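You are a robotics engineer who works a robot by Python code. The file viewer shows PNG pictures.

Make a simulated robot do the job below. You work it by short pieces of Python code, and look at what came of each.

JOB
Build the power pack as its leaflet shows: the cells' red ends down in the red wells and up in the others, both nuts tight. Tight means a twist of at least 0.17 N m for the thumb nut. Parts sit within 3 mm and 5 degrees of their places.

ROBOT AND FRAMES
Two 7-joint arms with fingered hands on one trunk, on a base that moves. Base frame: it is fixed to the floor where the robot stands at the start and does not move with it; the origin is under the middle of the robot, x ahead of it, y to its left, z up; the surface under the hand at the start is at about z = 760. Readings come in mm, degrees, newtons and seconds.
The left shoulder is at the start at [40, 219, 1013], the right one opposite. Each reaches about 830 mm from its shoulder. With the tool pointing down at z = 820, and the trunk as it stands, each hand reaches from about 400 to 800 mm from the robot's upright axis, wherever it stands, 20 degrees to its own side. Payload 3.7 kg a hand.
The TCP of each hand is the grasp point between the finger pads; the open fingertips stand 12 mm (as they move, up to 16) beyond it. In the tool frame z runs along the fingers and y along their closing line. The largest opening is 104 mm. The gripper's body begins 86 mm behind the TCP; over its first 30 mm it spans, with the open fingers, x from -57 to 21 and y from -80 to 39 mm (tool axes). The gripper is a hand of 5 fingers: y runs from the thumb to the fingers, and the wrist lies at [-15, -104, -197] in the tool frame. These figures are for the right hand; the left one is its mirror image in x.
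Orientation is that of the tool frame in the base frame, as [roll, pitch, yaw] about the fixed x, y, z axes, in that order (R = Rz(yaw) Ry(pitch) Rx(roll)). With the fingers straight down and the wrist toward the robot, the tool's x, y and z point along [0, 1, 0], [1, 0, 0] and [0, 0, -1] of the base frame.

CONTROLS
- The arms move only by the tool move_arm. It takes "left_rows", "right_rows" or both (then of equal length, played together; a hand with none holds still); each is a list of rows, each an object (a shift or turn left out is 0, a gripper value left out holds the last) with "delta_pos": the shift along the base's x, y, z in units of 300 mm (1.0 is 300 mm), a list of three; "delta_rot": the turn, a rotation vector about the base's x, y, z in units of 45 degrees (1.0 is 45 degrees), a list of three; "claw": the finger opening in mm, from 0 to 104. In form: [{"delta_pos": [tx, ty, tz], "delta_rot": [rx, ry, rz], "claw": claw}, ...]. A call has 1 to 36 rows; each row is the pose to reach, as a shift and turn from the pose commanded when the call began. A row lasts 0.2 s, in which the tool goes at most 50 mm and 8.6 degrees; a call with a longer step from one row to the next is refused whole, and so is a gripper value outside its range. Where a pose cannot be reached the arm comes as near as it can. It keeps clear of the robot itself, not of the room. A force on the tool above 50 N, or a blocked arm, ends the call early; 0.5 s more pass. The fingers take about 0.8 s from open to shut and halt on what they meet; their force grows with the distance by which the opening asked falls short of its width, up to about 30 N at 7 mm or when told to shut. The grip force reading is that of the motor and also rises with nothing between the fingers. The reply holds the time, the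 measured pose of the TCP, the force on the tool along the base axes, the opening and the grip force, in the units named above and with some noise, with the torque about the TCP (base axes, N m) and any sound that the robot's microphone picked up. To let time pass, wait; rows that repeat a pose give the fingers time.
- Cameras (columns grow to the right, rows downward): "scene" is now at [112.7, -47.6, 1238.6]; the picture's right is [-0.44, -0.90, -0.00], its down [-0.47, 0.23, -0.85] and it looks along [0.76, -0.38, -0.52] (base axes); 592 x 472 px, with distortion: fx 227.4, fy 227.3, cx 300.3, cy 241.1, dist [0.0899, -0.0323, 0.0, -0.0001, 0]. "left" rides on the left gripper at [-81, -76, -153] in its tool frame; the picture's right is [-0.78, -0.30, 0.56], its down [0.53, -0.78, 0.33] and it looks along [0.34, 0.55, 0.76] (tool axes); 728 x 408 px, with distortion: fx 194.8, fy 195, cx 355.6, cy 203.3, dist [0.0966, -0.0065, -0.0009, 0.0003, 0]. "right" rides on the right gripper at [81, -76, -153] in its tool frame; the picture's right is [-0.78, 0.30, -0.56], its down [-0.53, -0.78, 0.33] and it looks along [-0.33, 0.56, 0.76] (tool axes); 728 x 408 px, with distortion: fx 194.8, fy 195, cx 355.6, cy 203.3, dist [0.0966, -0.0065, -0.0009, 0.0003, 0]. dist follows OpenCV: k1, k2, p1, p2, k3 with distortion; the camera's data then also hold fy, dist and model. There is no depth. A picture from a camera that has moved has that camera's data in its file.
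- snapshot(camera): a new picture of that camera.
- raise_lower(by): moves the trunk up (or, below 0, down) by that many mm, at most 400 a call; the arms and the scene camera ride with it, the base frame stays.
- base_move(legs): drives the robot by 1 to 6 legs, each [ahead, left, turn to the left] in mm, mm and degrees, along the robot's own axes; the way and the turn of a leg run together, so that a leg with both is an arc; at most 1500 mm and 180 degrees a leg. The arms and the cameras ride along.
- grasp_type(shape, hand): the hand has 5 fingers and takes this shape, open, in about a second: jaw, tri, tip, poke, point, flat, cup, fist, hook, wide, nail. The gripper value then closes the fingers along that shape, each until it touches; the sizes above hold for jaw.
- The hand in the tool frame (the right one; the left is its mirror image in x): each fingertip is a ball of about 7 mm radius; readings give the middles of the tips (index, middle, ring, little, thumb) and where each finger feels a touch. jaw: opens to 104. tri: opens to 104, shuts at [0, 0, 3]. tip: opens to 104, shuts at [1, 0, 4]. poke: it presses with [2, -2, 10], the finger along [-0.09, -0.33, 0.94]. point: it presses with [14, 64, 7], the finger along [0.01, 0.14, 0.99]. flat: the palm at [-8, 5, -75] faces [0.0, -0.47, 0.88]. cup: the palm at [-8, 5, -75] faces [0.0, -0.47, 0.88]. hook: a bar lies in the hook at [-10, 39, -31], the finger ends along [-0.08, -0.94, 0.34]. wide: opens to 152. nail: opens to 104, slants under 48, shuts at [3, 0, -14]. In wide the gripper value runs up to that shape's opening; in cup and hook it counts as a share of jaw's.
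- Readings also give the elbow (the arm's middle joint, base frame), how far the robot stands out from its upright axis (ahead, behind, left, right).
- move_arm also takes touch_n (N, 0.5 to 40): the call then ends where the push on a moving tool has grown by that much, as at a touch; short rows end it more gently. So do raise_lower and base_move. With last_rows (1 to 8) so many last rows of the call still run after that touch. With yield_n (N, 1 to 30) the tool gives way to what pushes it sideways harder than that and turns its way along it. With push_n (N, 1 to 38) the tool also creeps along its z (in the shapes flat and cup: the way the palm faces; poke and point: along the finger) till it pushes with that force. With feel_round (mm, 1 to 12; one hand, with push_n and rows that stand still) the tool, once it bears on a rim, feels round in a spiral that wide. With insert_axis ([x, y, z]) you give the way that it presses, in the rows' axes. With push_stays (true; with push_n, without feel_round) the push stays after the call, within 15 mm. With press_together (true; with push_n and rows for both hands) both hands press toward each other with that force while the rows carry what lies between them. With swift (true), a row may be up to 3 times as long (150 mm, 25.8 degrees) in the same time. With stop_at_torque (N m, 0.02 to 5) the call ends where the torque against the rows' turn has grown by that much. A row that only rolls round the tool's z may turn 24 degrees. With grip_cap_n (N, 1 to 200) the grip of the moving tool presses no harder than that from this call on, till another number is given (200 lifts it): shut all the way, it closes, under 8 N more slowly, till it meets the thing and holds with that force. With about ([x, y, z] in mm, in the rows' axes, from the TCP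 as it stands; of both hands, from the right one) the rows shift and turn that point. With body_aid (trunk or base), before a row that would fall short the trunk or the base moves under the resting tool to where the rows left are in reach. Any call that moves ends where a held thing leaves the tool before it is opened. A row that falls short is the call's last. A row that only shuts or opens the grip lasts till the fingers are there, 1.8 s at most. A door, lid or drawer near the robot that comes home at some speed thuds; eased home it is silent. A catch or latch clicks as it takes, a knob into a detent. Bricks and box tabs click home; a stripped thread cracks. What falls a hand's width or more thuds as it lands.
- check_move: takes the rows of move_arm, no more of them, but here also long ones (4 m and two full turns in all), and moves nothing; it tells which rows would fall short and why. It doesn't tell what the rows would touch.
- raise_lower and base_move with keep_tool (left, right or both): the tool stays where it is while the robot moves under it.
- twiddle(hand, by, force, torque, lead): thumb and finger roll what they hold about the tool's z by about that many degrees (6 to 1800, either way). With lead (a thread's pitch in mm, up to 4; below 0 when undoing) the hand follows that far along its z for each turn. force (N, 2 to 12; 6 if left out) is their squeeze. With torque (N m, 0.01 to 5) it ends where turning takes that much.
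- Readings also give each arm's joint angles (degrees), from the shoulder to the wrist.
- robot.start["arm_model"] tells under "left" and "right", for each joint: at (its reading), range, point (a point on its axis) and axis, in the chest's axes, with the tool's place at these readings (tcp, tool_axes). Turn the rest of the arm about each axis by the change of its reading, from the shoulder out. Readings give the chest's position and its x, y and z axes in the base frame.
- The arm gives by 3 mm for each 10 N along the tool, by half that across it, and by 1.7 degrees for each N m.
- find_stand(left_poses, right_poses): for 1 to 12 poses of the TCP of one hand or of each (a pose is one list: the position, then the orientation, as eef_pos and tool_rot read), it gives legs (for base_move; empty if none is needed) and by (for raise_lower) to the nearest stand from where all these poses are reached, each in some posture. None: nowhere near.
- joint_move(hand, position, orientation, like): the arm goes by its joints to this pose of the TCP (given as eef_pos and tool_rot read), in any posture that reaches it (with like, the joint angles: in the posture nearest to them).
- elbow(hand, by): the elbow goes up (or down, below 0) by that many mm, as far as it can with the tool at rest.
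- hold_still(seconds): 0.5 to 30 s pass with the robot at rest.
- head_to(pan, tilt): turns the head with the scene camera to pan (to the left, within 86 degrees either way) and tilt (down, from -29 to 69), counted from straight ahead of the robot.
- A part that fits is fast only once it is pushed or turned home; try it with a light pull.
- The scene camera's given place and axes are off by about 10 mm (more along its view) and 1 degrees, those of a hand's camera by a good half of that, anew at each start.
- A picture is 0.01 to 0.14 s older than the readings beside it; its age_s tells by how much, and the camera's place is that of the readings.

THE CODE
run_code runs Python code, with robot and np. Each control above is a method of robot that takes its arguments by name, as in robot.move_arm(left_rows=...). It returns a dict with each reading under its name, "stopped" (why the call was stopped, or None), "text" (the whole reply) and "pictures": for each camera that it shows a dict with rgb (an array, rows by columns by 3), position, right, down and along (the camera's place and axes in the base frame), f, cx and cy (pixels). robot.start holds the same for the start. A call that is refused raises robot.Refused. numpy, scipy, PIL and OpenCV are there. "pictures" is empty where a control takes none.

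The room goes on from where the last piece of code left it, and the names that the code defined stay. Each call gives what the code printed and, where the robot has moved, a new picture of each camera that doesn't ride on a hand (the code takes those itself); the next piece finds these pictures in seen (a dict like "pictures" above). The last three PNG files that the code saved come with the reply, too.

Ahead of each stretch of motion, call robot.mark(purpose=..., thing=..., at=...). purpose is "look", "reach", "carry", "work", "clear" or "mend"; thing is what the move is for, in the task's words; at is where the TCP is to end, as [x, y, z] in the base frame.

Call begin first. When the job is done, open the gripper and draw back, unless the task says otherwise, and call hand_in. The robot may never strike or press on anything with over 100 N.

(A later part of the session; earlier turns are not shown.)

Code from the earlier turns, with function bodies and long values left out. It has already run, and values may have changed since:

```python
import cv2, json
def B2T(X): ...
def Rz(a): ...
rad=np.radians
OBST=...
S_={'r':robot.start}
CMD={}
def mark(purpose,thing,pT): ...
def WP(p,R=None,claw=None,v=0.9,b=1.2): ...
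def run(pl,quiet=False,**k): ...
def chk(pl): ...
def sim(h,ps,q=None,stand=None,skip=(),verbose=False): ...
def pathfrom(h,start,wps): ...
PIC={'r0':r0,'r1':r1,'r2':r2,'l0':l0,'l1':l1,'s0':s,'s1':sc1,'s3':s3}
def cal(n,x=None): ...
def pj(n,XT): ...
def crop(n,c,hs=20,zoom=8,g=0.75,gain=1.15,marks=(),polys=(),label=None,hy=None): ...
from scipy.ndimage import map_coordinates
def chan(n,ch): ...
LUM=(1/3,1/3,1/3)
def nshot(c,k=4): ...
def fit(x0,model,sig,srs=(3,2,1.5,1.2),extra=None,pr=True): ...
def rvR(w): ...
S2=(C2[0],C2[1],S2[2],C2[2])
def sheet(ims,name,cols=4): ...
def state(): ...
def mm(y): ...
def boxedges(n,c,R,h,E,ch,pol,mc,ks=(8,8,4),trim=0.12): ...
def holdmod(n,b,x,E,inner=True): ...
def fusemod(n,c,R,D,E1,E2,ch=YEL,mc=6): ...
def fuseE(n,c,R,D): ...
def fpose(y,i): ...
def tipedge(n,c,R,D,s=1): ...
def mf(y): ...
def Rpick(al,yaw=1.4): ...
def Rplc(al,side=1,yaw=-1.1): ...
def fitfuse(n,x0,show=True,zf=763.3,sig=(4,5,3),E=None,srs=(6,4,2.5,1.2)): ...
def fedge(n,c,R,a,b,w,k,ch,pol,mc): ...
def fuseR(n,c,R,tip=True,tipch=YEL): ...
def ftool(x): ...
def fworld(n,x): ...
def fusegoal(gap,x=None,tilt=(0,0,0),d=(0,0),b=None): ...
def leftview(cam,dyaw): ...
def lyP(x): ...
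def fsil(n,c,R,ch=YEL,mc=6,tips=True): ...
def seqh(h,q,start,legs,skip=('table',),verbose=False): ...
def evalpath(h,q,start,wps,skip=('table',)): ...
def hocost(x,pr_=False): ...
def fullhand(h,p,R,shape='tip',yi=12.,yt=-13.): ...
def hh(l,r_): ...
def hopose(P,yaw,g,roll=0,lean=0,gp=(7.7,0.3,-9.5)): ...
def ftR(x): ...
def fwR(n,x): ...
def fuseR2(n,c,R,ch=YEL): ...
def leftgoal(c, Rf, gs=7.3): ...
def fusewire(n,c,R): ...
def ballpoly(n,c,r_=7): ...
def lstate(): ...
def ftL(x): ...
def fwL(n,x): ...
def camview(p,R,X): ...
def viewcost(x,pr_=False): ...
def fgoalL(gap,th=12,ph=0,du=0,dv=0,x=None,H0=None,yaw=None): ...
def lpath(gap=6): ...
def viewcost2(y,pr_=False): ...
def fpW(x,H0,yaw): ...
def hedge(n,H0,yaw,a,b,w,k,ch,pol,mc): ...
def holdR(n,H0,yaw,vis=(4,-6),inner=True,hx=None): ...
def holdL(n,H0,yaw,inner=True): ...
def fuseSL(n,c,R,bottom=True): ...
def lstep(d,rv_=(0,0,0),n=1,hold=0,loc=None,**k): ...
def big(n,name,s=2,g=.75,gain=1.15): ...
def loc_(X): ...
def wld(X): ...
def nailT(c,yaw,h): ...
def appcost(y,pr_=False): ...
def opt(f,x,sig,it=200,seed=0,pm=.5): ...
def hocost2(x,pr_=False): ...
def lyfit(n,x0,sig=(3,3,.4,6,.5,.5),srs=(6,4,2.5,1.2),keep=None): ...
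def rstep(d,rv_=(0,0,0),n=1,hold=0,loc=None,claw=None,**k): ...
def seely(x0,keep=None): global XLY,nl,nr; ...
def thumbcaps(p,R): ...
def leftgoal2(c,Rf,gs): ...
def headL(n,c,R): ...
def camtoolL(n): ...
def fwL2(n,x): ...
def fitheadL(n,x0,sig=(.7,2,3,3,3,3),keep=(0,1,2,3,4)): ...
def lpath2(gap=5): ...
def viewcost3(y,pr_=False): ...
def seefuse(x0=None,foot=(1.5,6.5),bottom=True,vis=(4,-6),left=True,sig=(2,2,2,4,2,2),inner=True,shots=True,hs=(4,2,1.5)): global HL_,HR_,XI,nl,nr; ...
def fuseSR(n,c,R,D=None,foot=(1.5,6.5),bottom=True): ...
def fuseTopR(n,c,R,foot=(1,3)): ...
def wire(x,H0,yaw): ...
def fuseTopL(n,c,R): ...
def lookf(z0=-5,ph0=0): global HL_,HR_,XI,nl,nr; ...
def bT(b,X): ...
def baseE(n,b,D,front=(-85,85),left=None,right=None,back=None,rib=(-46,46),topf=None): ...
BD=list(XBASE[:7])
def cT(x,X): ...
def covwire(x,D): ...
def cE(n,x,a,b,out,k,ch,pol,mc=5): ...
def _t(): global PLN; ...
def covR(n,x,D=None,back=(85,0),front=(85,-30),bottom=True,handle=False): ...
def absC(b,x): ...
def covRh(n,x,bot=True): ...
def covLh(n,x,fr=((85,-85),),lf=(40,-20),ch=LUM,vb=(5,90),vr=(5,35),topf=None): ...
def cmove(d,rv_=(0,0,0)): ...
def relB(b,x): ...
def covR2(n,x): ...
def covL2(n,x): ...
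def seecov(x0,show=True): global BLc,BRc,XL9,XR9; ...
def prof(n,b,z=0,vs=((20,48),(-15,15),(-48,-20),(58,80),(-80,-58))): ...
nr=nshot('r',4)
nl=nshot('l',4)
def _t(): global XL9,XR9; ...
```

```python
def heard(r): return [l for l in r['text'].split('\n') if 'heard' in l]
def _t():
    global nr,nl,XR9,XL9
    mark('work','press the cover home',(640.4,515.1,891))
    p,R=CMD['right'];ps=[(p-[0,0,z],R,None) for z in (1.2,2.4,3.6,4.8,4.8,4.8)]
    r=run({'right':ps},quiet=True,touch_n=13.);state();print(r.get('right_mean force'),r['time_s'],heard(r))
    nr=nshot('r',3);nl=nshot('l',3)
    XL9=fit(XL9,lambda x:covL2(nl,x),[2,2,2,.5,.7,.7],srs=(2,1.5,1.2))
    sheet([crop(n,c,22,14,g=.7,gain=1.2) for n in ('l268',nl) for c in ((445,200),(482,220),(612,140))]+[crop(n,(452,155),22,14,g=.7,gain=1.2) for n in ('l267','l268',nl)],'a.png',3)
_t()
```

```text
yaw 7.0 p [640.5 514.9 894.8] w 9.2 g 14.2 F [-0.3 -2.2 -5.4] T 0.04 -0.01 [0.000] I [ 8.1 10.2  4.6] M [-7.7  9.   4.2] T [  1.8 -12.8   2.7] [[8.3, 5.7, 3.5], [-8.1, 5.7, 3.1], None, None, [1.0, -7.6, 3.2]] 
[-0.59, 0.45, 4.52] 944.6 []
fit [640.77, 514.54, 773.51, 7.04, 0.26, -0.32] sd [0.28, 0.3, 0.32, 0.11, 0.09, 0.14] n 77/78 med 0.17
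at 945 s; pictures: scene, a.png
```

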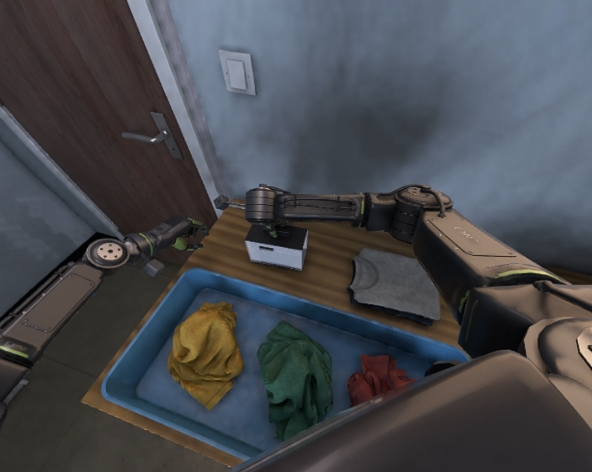

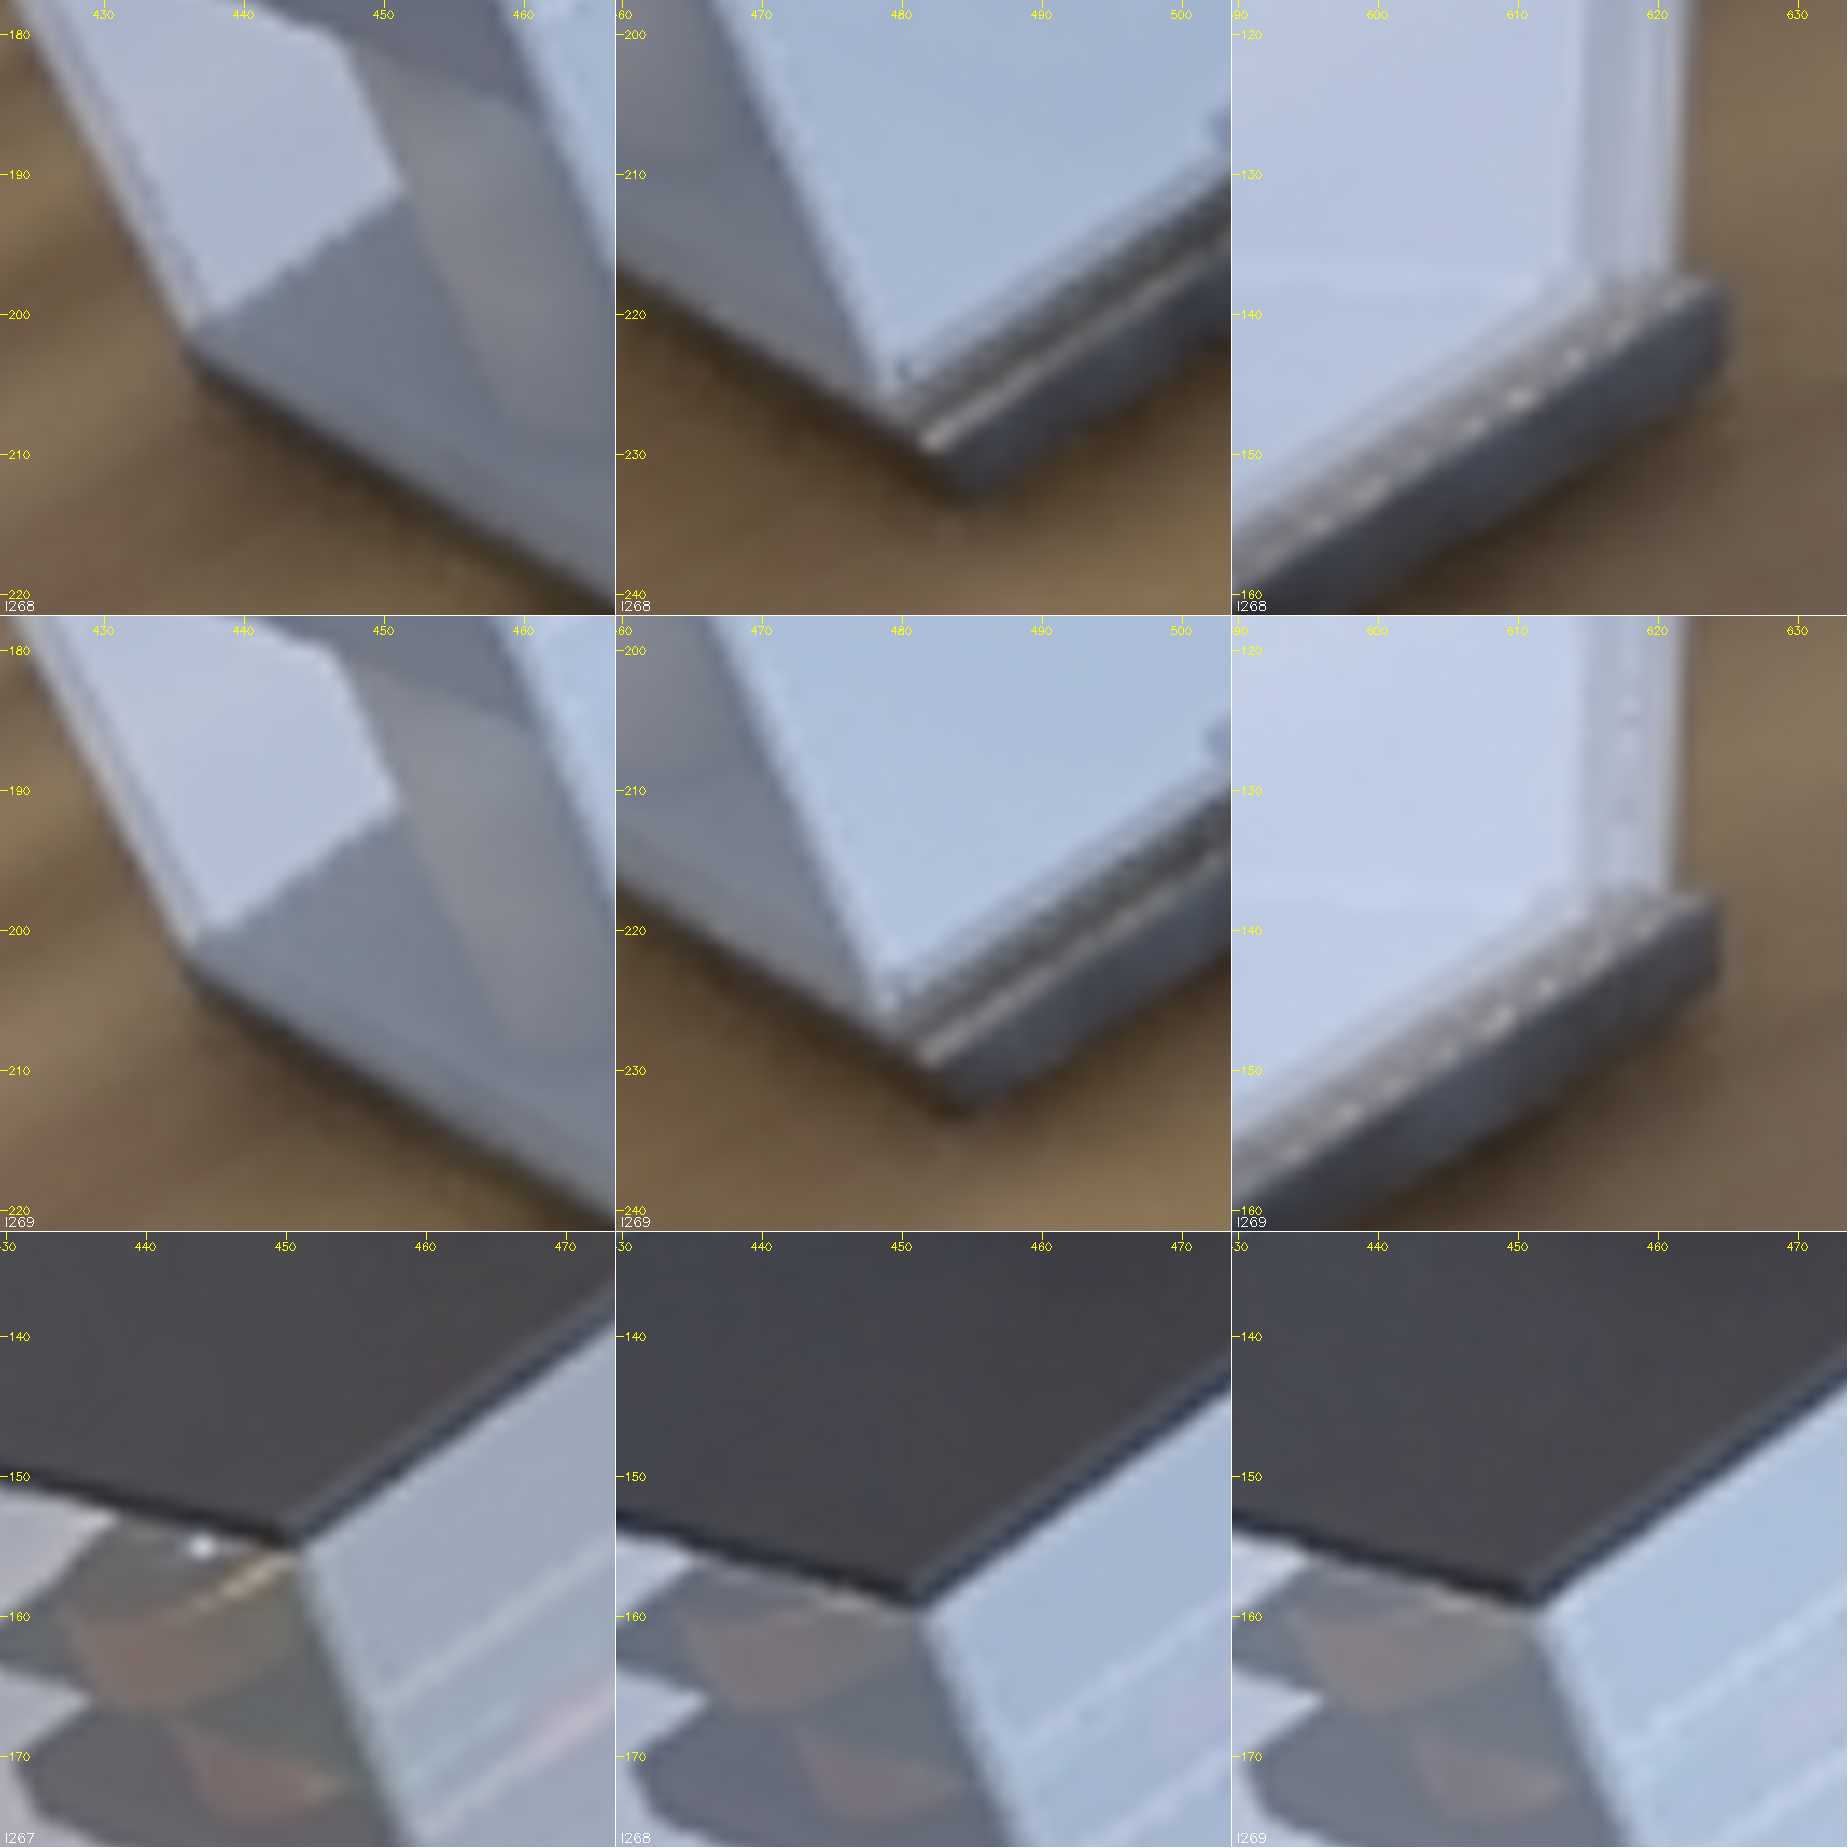

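```python
def _t():
    global nr,nl,XR9,XL9
    mark('work','try the cover with a light pull',(640.4,515.1,896))
    p,R=CMD['right'];ps=[(p+[0,0,z],R,None) for z in (2.2,4.4,5.6,6.6,6.6,6.6)]
    r=run({'right':ps},quiet=True);state();print(r.get('right_mean force'),r['time_s'],heard(r))
    nr=nshot('r',3);nl=nshot('l',3)
    XL9=fit(XL9,lambda x:covL2(nl,x),[2,2,2,.5,.7,.7],srs=(3,2,1.5,1.2))
    sheet([crop(n,c,22,14,g=.7,gain=1.2) for n in ('l269',nl) for c in ((445,200),(482,220),(612,140))],'a.png',3)
_t()
```

```text
yaw 6.9 p [640.5 515.1 894.7] w 9.2 g 14.0 F [-0.1 -0.1  6. ] T -0.03 0.02 [-0.010] I [ 8.1 10.2  4.6] M [-8.1 11.   4.1] T [  0.5 -12.5   3.1] [[7.6, 6.4, 4.5], [-8.6, 5.8, 3.7], None, None, [0.1, -8.0, 4.0]] 
[0.05, -0.59, -5.96] 945.9 []
fit [640.94, 514.49, 773.31, 7.07, 0.28, -0.24] sd [0.27, 0.3, 0.31, 0.11, 0.09, 0.14] n 75/78 med 0.09
at 946 s; pictures: scene, a.png
```

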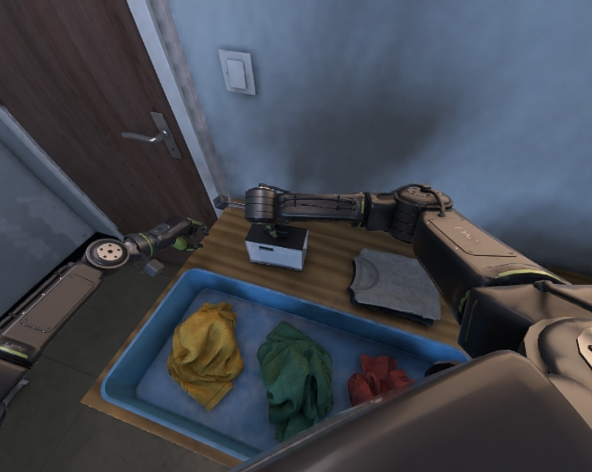

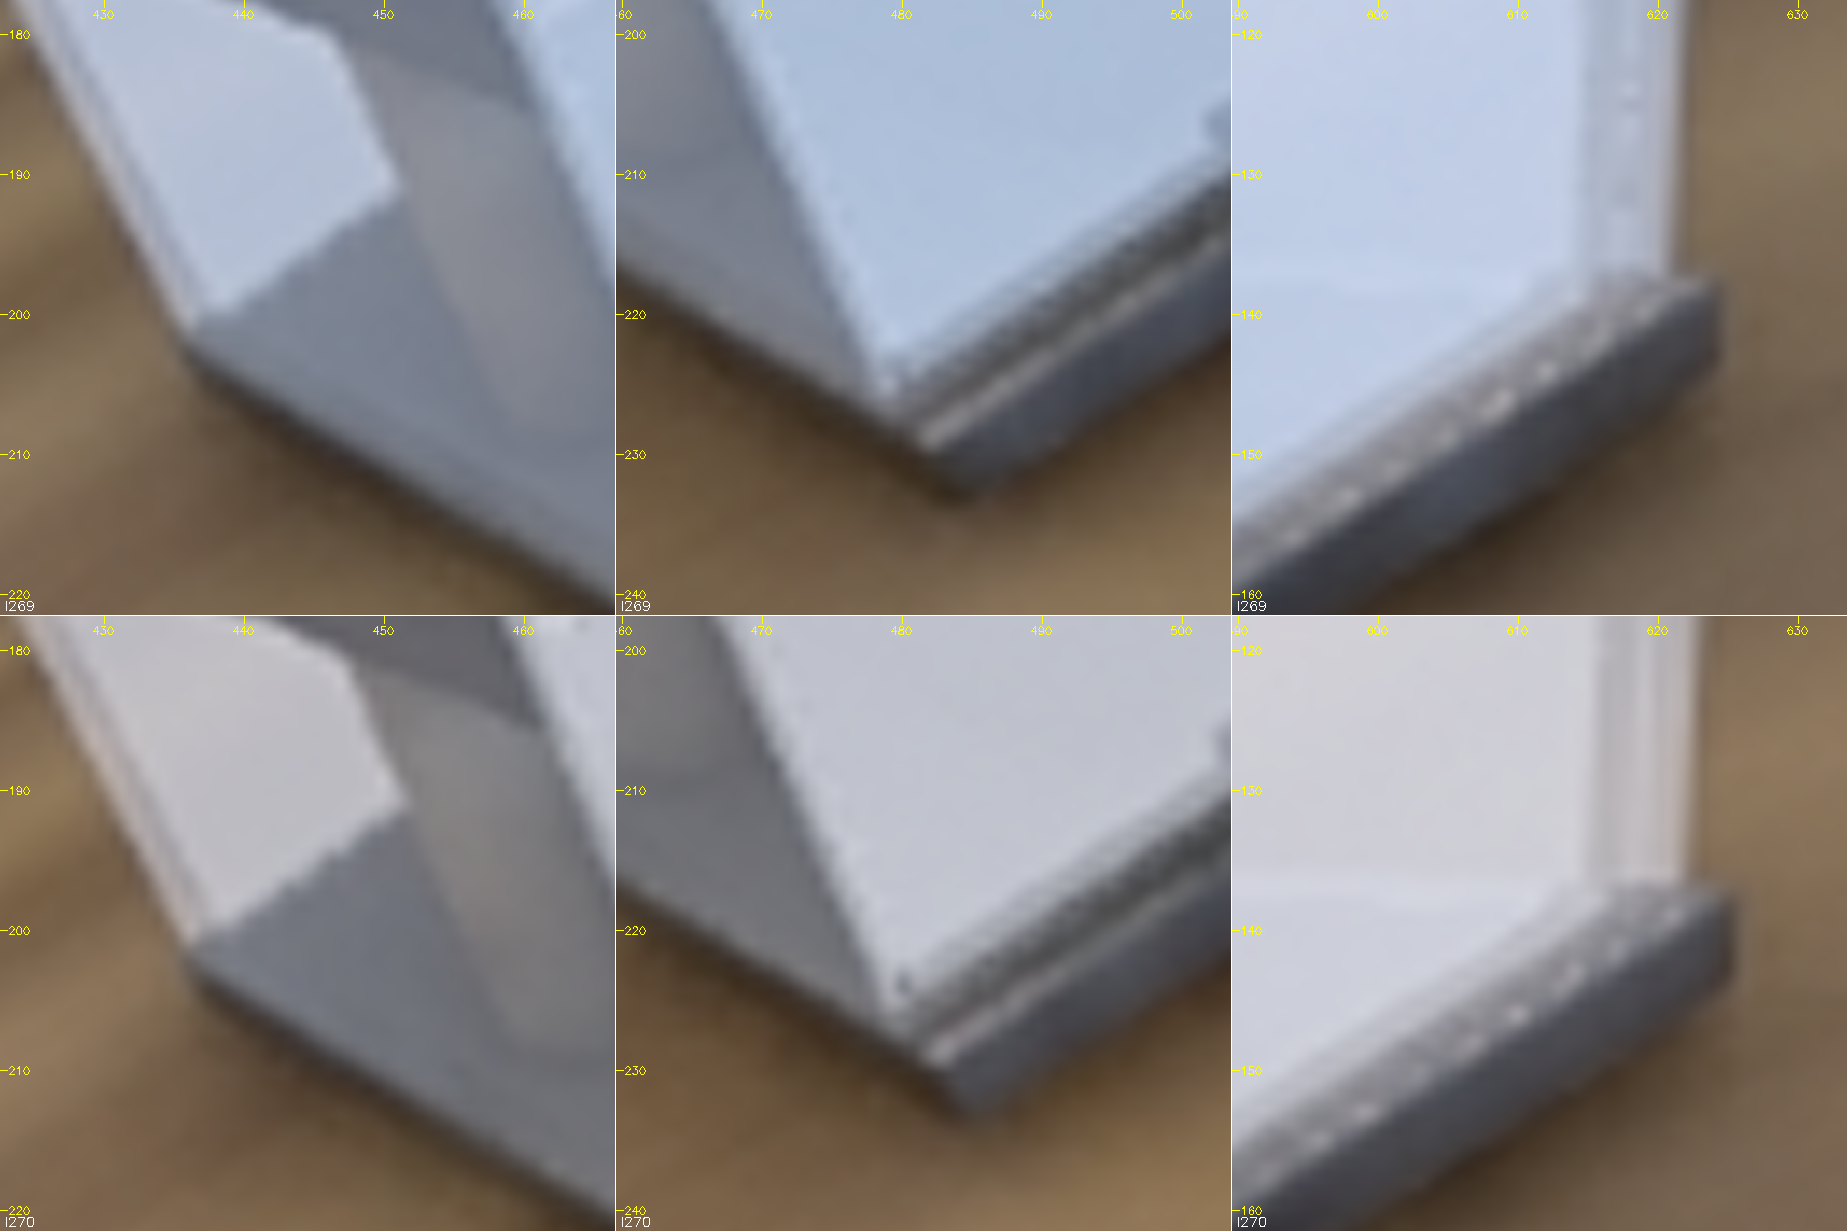

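```python
def _t():
    global PLN
    p,R=CMD['right'];a=p-[0,0,3.8]
    Re=rvR([14,-12,0])@R
    ps=pathfrom('right',(a,R),[WP(a+[0,0,45],R,v=.6),WP([625,410,1015],Re)])
    ps=[(x[0],x[1],c) for x,c in zip(ps,np.linspace(45,80,len(ps)))]
    PLN={'right':ps};print([np.round(x[0]).tolist() for x in ps],Re[:,2])
    OBST['pack']=([585,418,700],[692,610,902])
    sim('right',ps,None,S2,('table','cover','handle'),1);chk(PLN)
_t()
```

```text
[[640.0, 515.0, 904.0], [639.0, 508.0, 934.0], [635.0, 478.0, 964.0], [630.0, 444.0, 990.0], [626.0, 419.0, 1008.0], [625.0, 410.0, 1015.0]] [ 0.2  0.2 -0.9]
    0 [640.4 515.1 904. ] [ 66  26 -80  94  31 -95  97] phi 76 52 pack15 err 0.1
    1 [639.3 507.9 933.6] [ 68  28 -79  99  33 -98  97] phi 75 81 pack15 err 0.0
    2 [635.  478.5 964.3] [  68   35  -78  111   31 -101  101] phi 76 110 pack15 err 0.0
    3 [630.  443.9 989.9] [  68   42  -77  123   27 -103  105] phi 77 132 pack15 err 0.0
    4 [ 626.4  419.5 1008. ] [  68   47  -77  130   25 -104  107] phi 78 150 pack15 err 0.1
    5 [ 625.  410. 1015.] [  67   49  -76  133   24 -104  108] phi 79 158 pack15 err 0.0
 sim right 6 rows: clr 52 pack15 @0 lim 4@5 err 0.1 dq 12 end [67, 49, -76, 133, 24, -104, 108] phi 79
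6 rows; every row is in reach
at 946 s; pictures: scene
```

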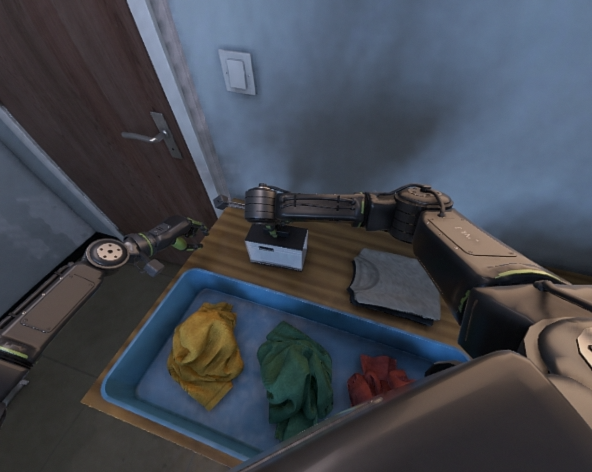

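```python
def _t():
    global nr,nl,XL9,ns_
    p,R=CMD['right'];a=p-[0,0,3.8]
    mark('clear','cover',(625,410,1015))
    r=run({'right':[(a,R,None),(a,R,None),(a,R,42.)]+PLN['right']});print(heard(r))
    nr=nshot('r',3);nl=nshot('l',3);ns_=nshot('s',3)
    XL9=fit(XL9,lambda x:covL2(nl,x),[2,2,2,.5,.7,.7],srs=(3,2,1.5,1.2))
    big(nr,'a.png',2);big(nl,'b.png',2);big(ns_,'c.png',2.5)
_t()
```

```text
t 949.0 chest [ 144.4  264.5 1220.8] hd 39.9 ["right joints allow a turn about the tool's z of: [50.0, -280.0]"]
  right [ 624.1  409.2 1015.3] err [-0.9 -0.8  0.3] [-0.4 -0.1  0.1] F [-0.1 -0.4 -0.5] w 80.4 g 0.0 | q [67, 49, -76, 134, 24, -105, 108] phi 78 clr 160 pack15
[]
fit [640.77, 514.69, 773.24, 7.03, 0.37, -0.22] sd [0.29, 0.31, 0.33, 0.11, 0.1, 0.15] n 74/78 med 0.17
at 949 s; pictures: scene, a.png, b.png, c.png
```

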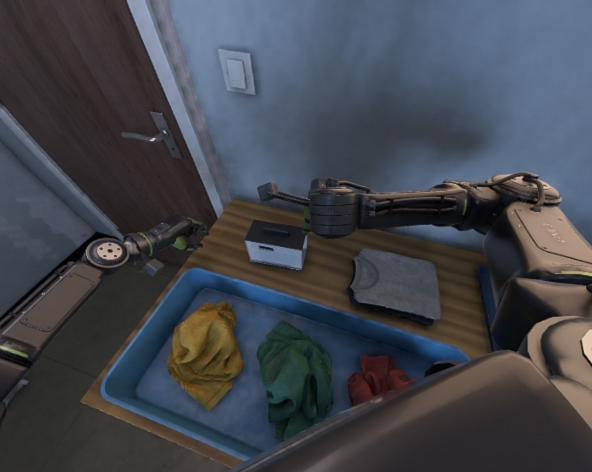

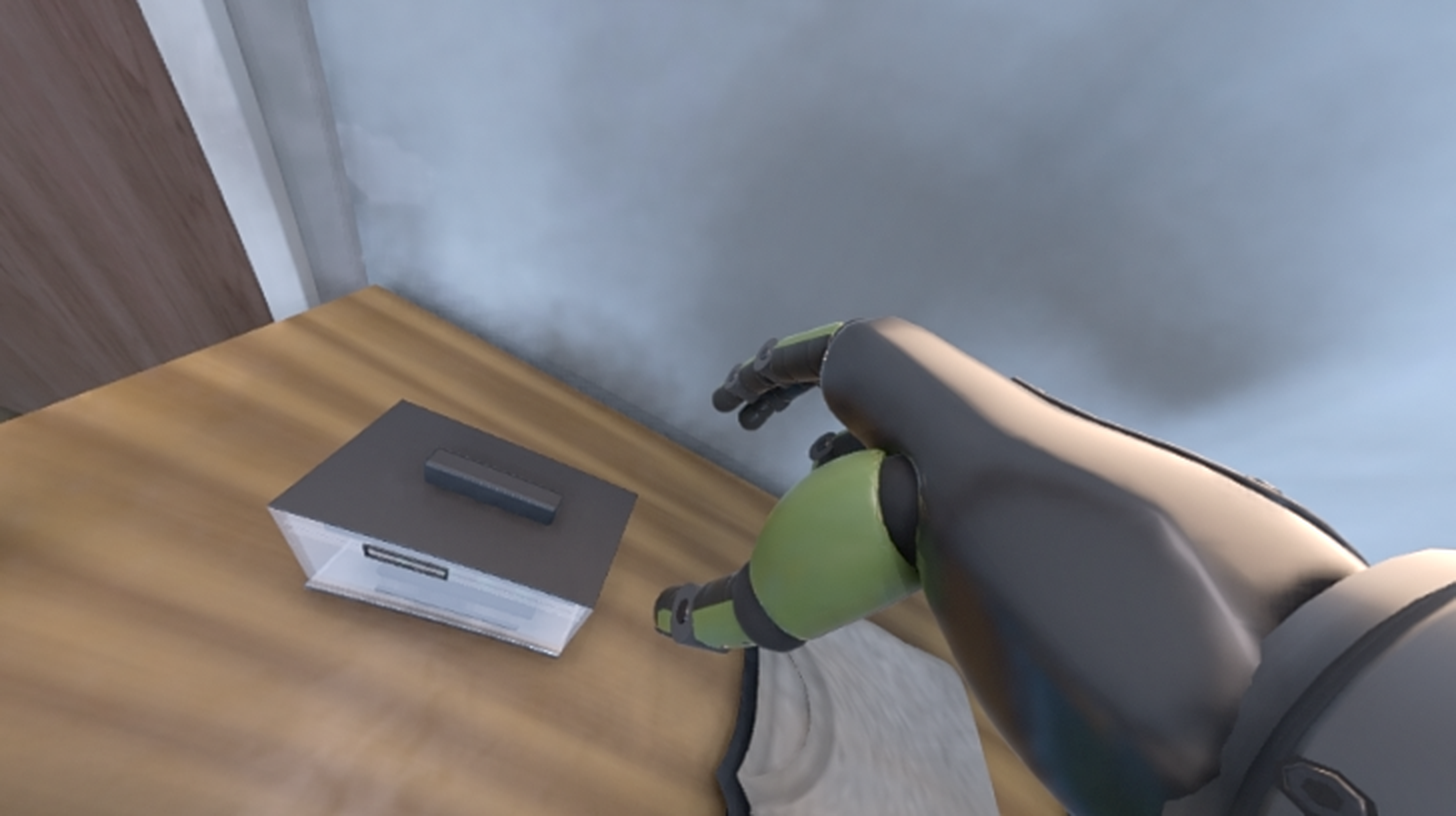

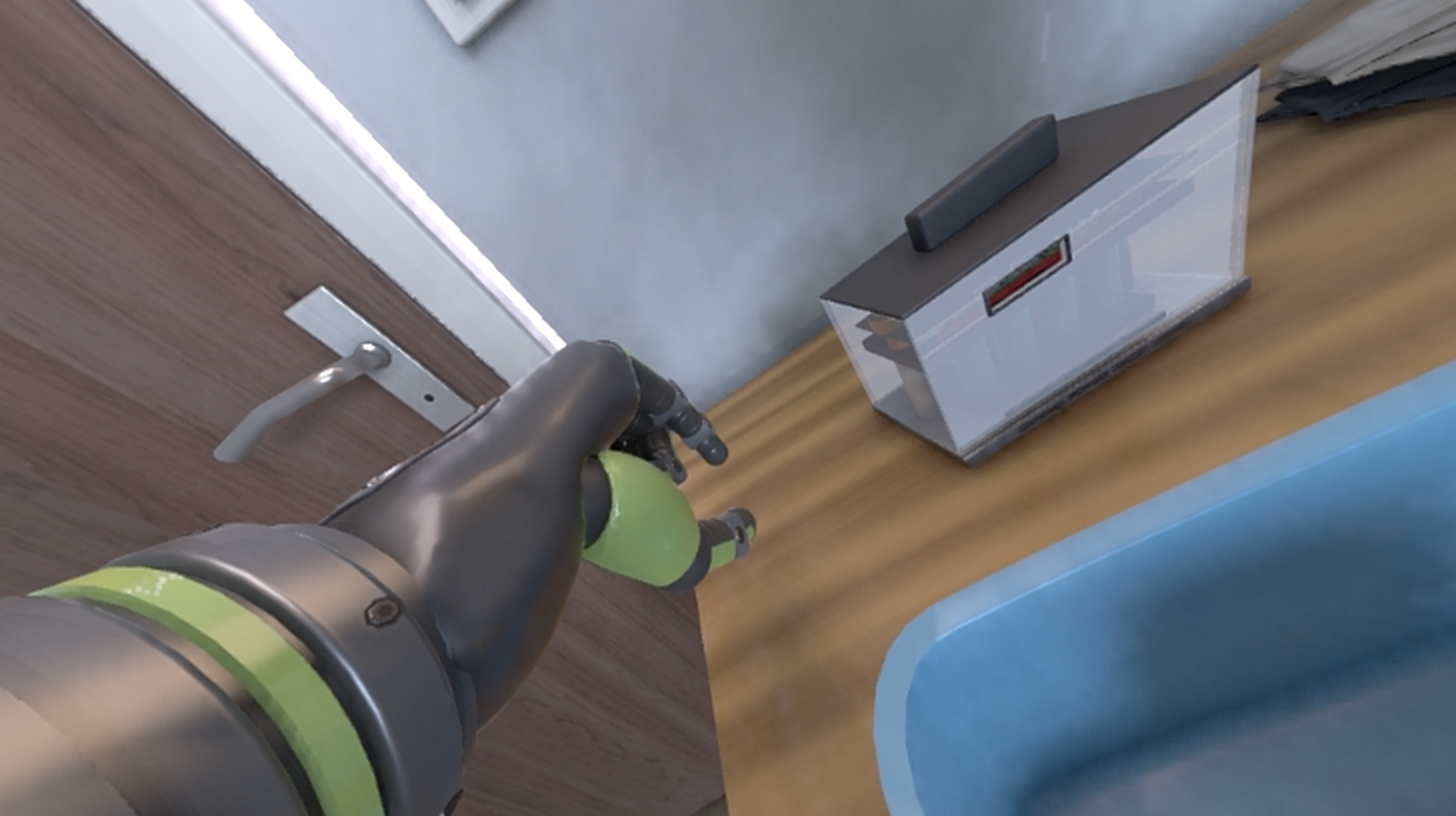

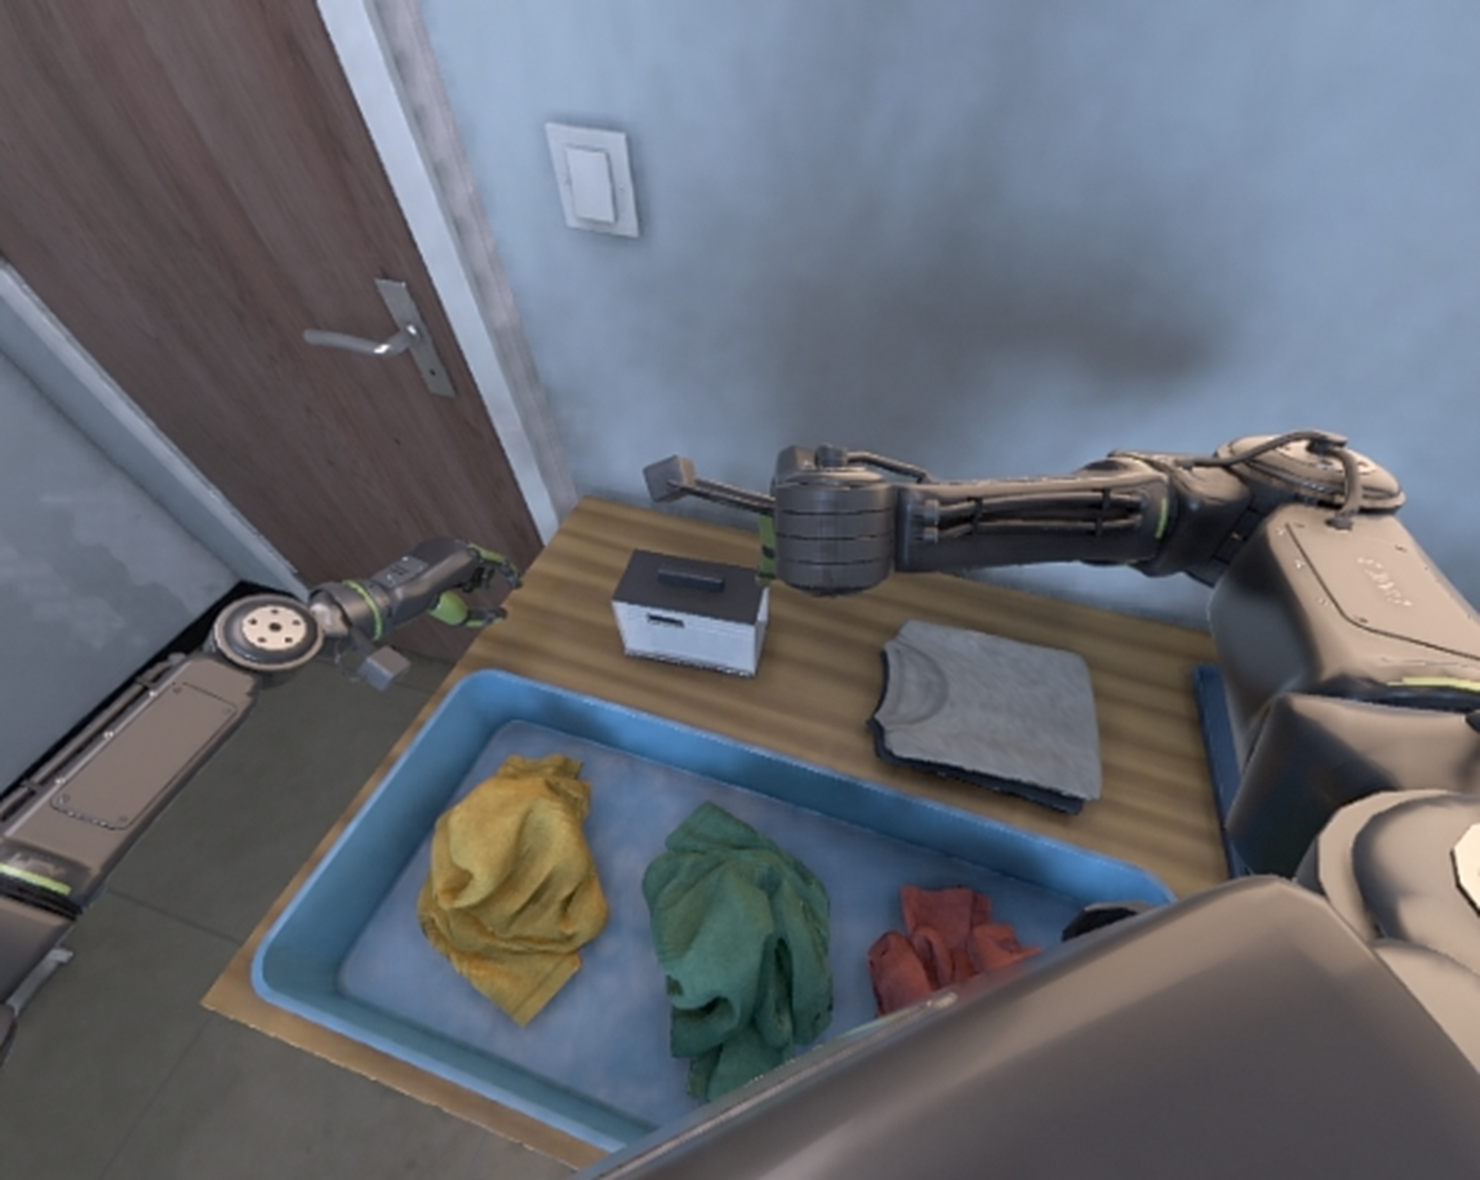

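```python
def _t():
    done=set()
    for k in PIC:
        r=PIC[k].get('read')
        if r and r['time_s'] not in done:
            done.add(r['time_s']);h=heard(r)
            if h: print(k,r['time_s'],h)
    print([ (k,PIC[k]['read']['time_s']) for k in PIC if k[0]=='r' and k[1:].isdigit() and int(k[1:])>=256 and 'read' in PIC[k]])
    print(PIC['r261']['read']['text'][-420:])
_t()
```

```text
r260 914.7 ['heard: snap']
r270 943.3 ['heard: snap']
[('r256', 905.6), ('r257', 907.0), ('r258', 910.6), ('r259', 913.3), ('r260', 914.7), ('r261', 917.0), ('r262', 918.1), ('r263', 921.8), ('r264', 924.2), ('r265', 929.0), ('r266', 929.0), ('r267', 933.3), ('r268', 936.7), ('r269', 941.6), ('r270', 943.3), ('r271', 944.6), ('r272', 945.9), ('r273', 949.0)]
: [-461.0, 11.0]
robot x, y, heading: [237.5, 181.0, 15.3]
stands out: [637.0, 297.0, 276.0, 461.0]
chest position: [242.6, 177.9, 1222.0]
chest axes: [[0.9656, 0.2601, -0.0027], [-0.2601, 0.9656, 0.0021], [0.0031, -0.0013, 1.0]]
head pan, tilt: [-22.0, 51.9]
stopped in row 6 (left hand): the force on the tool changed by as much as was asked; the commanded pose now lies on the row's line, as far along as the tool got
at 949 s; pictures: none, as the robot has not moved
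```

Request:
hand_in()

```text
Handed in.
```

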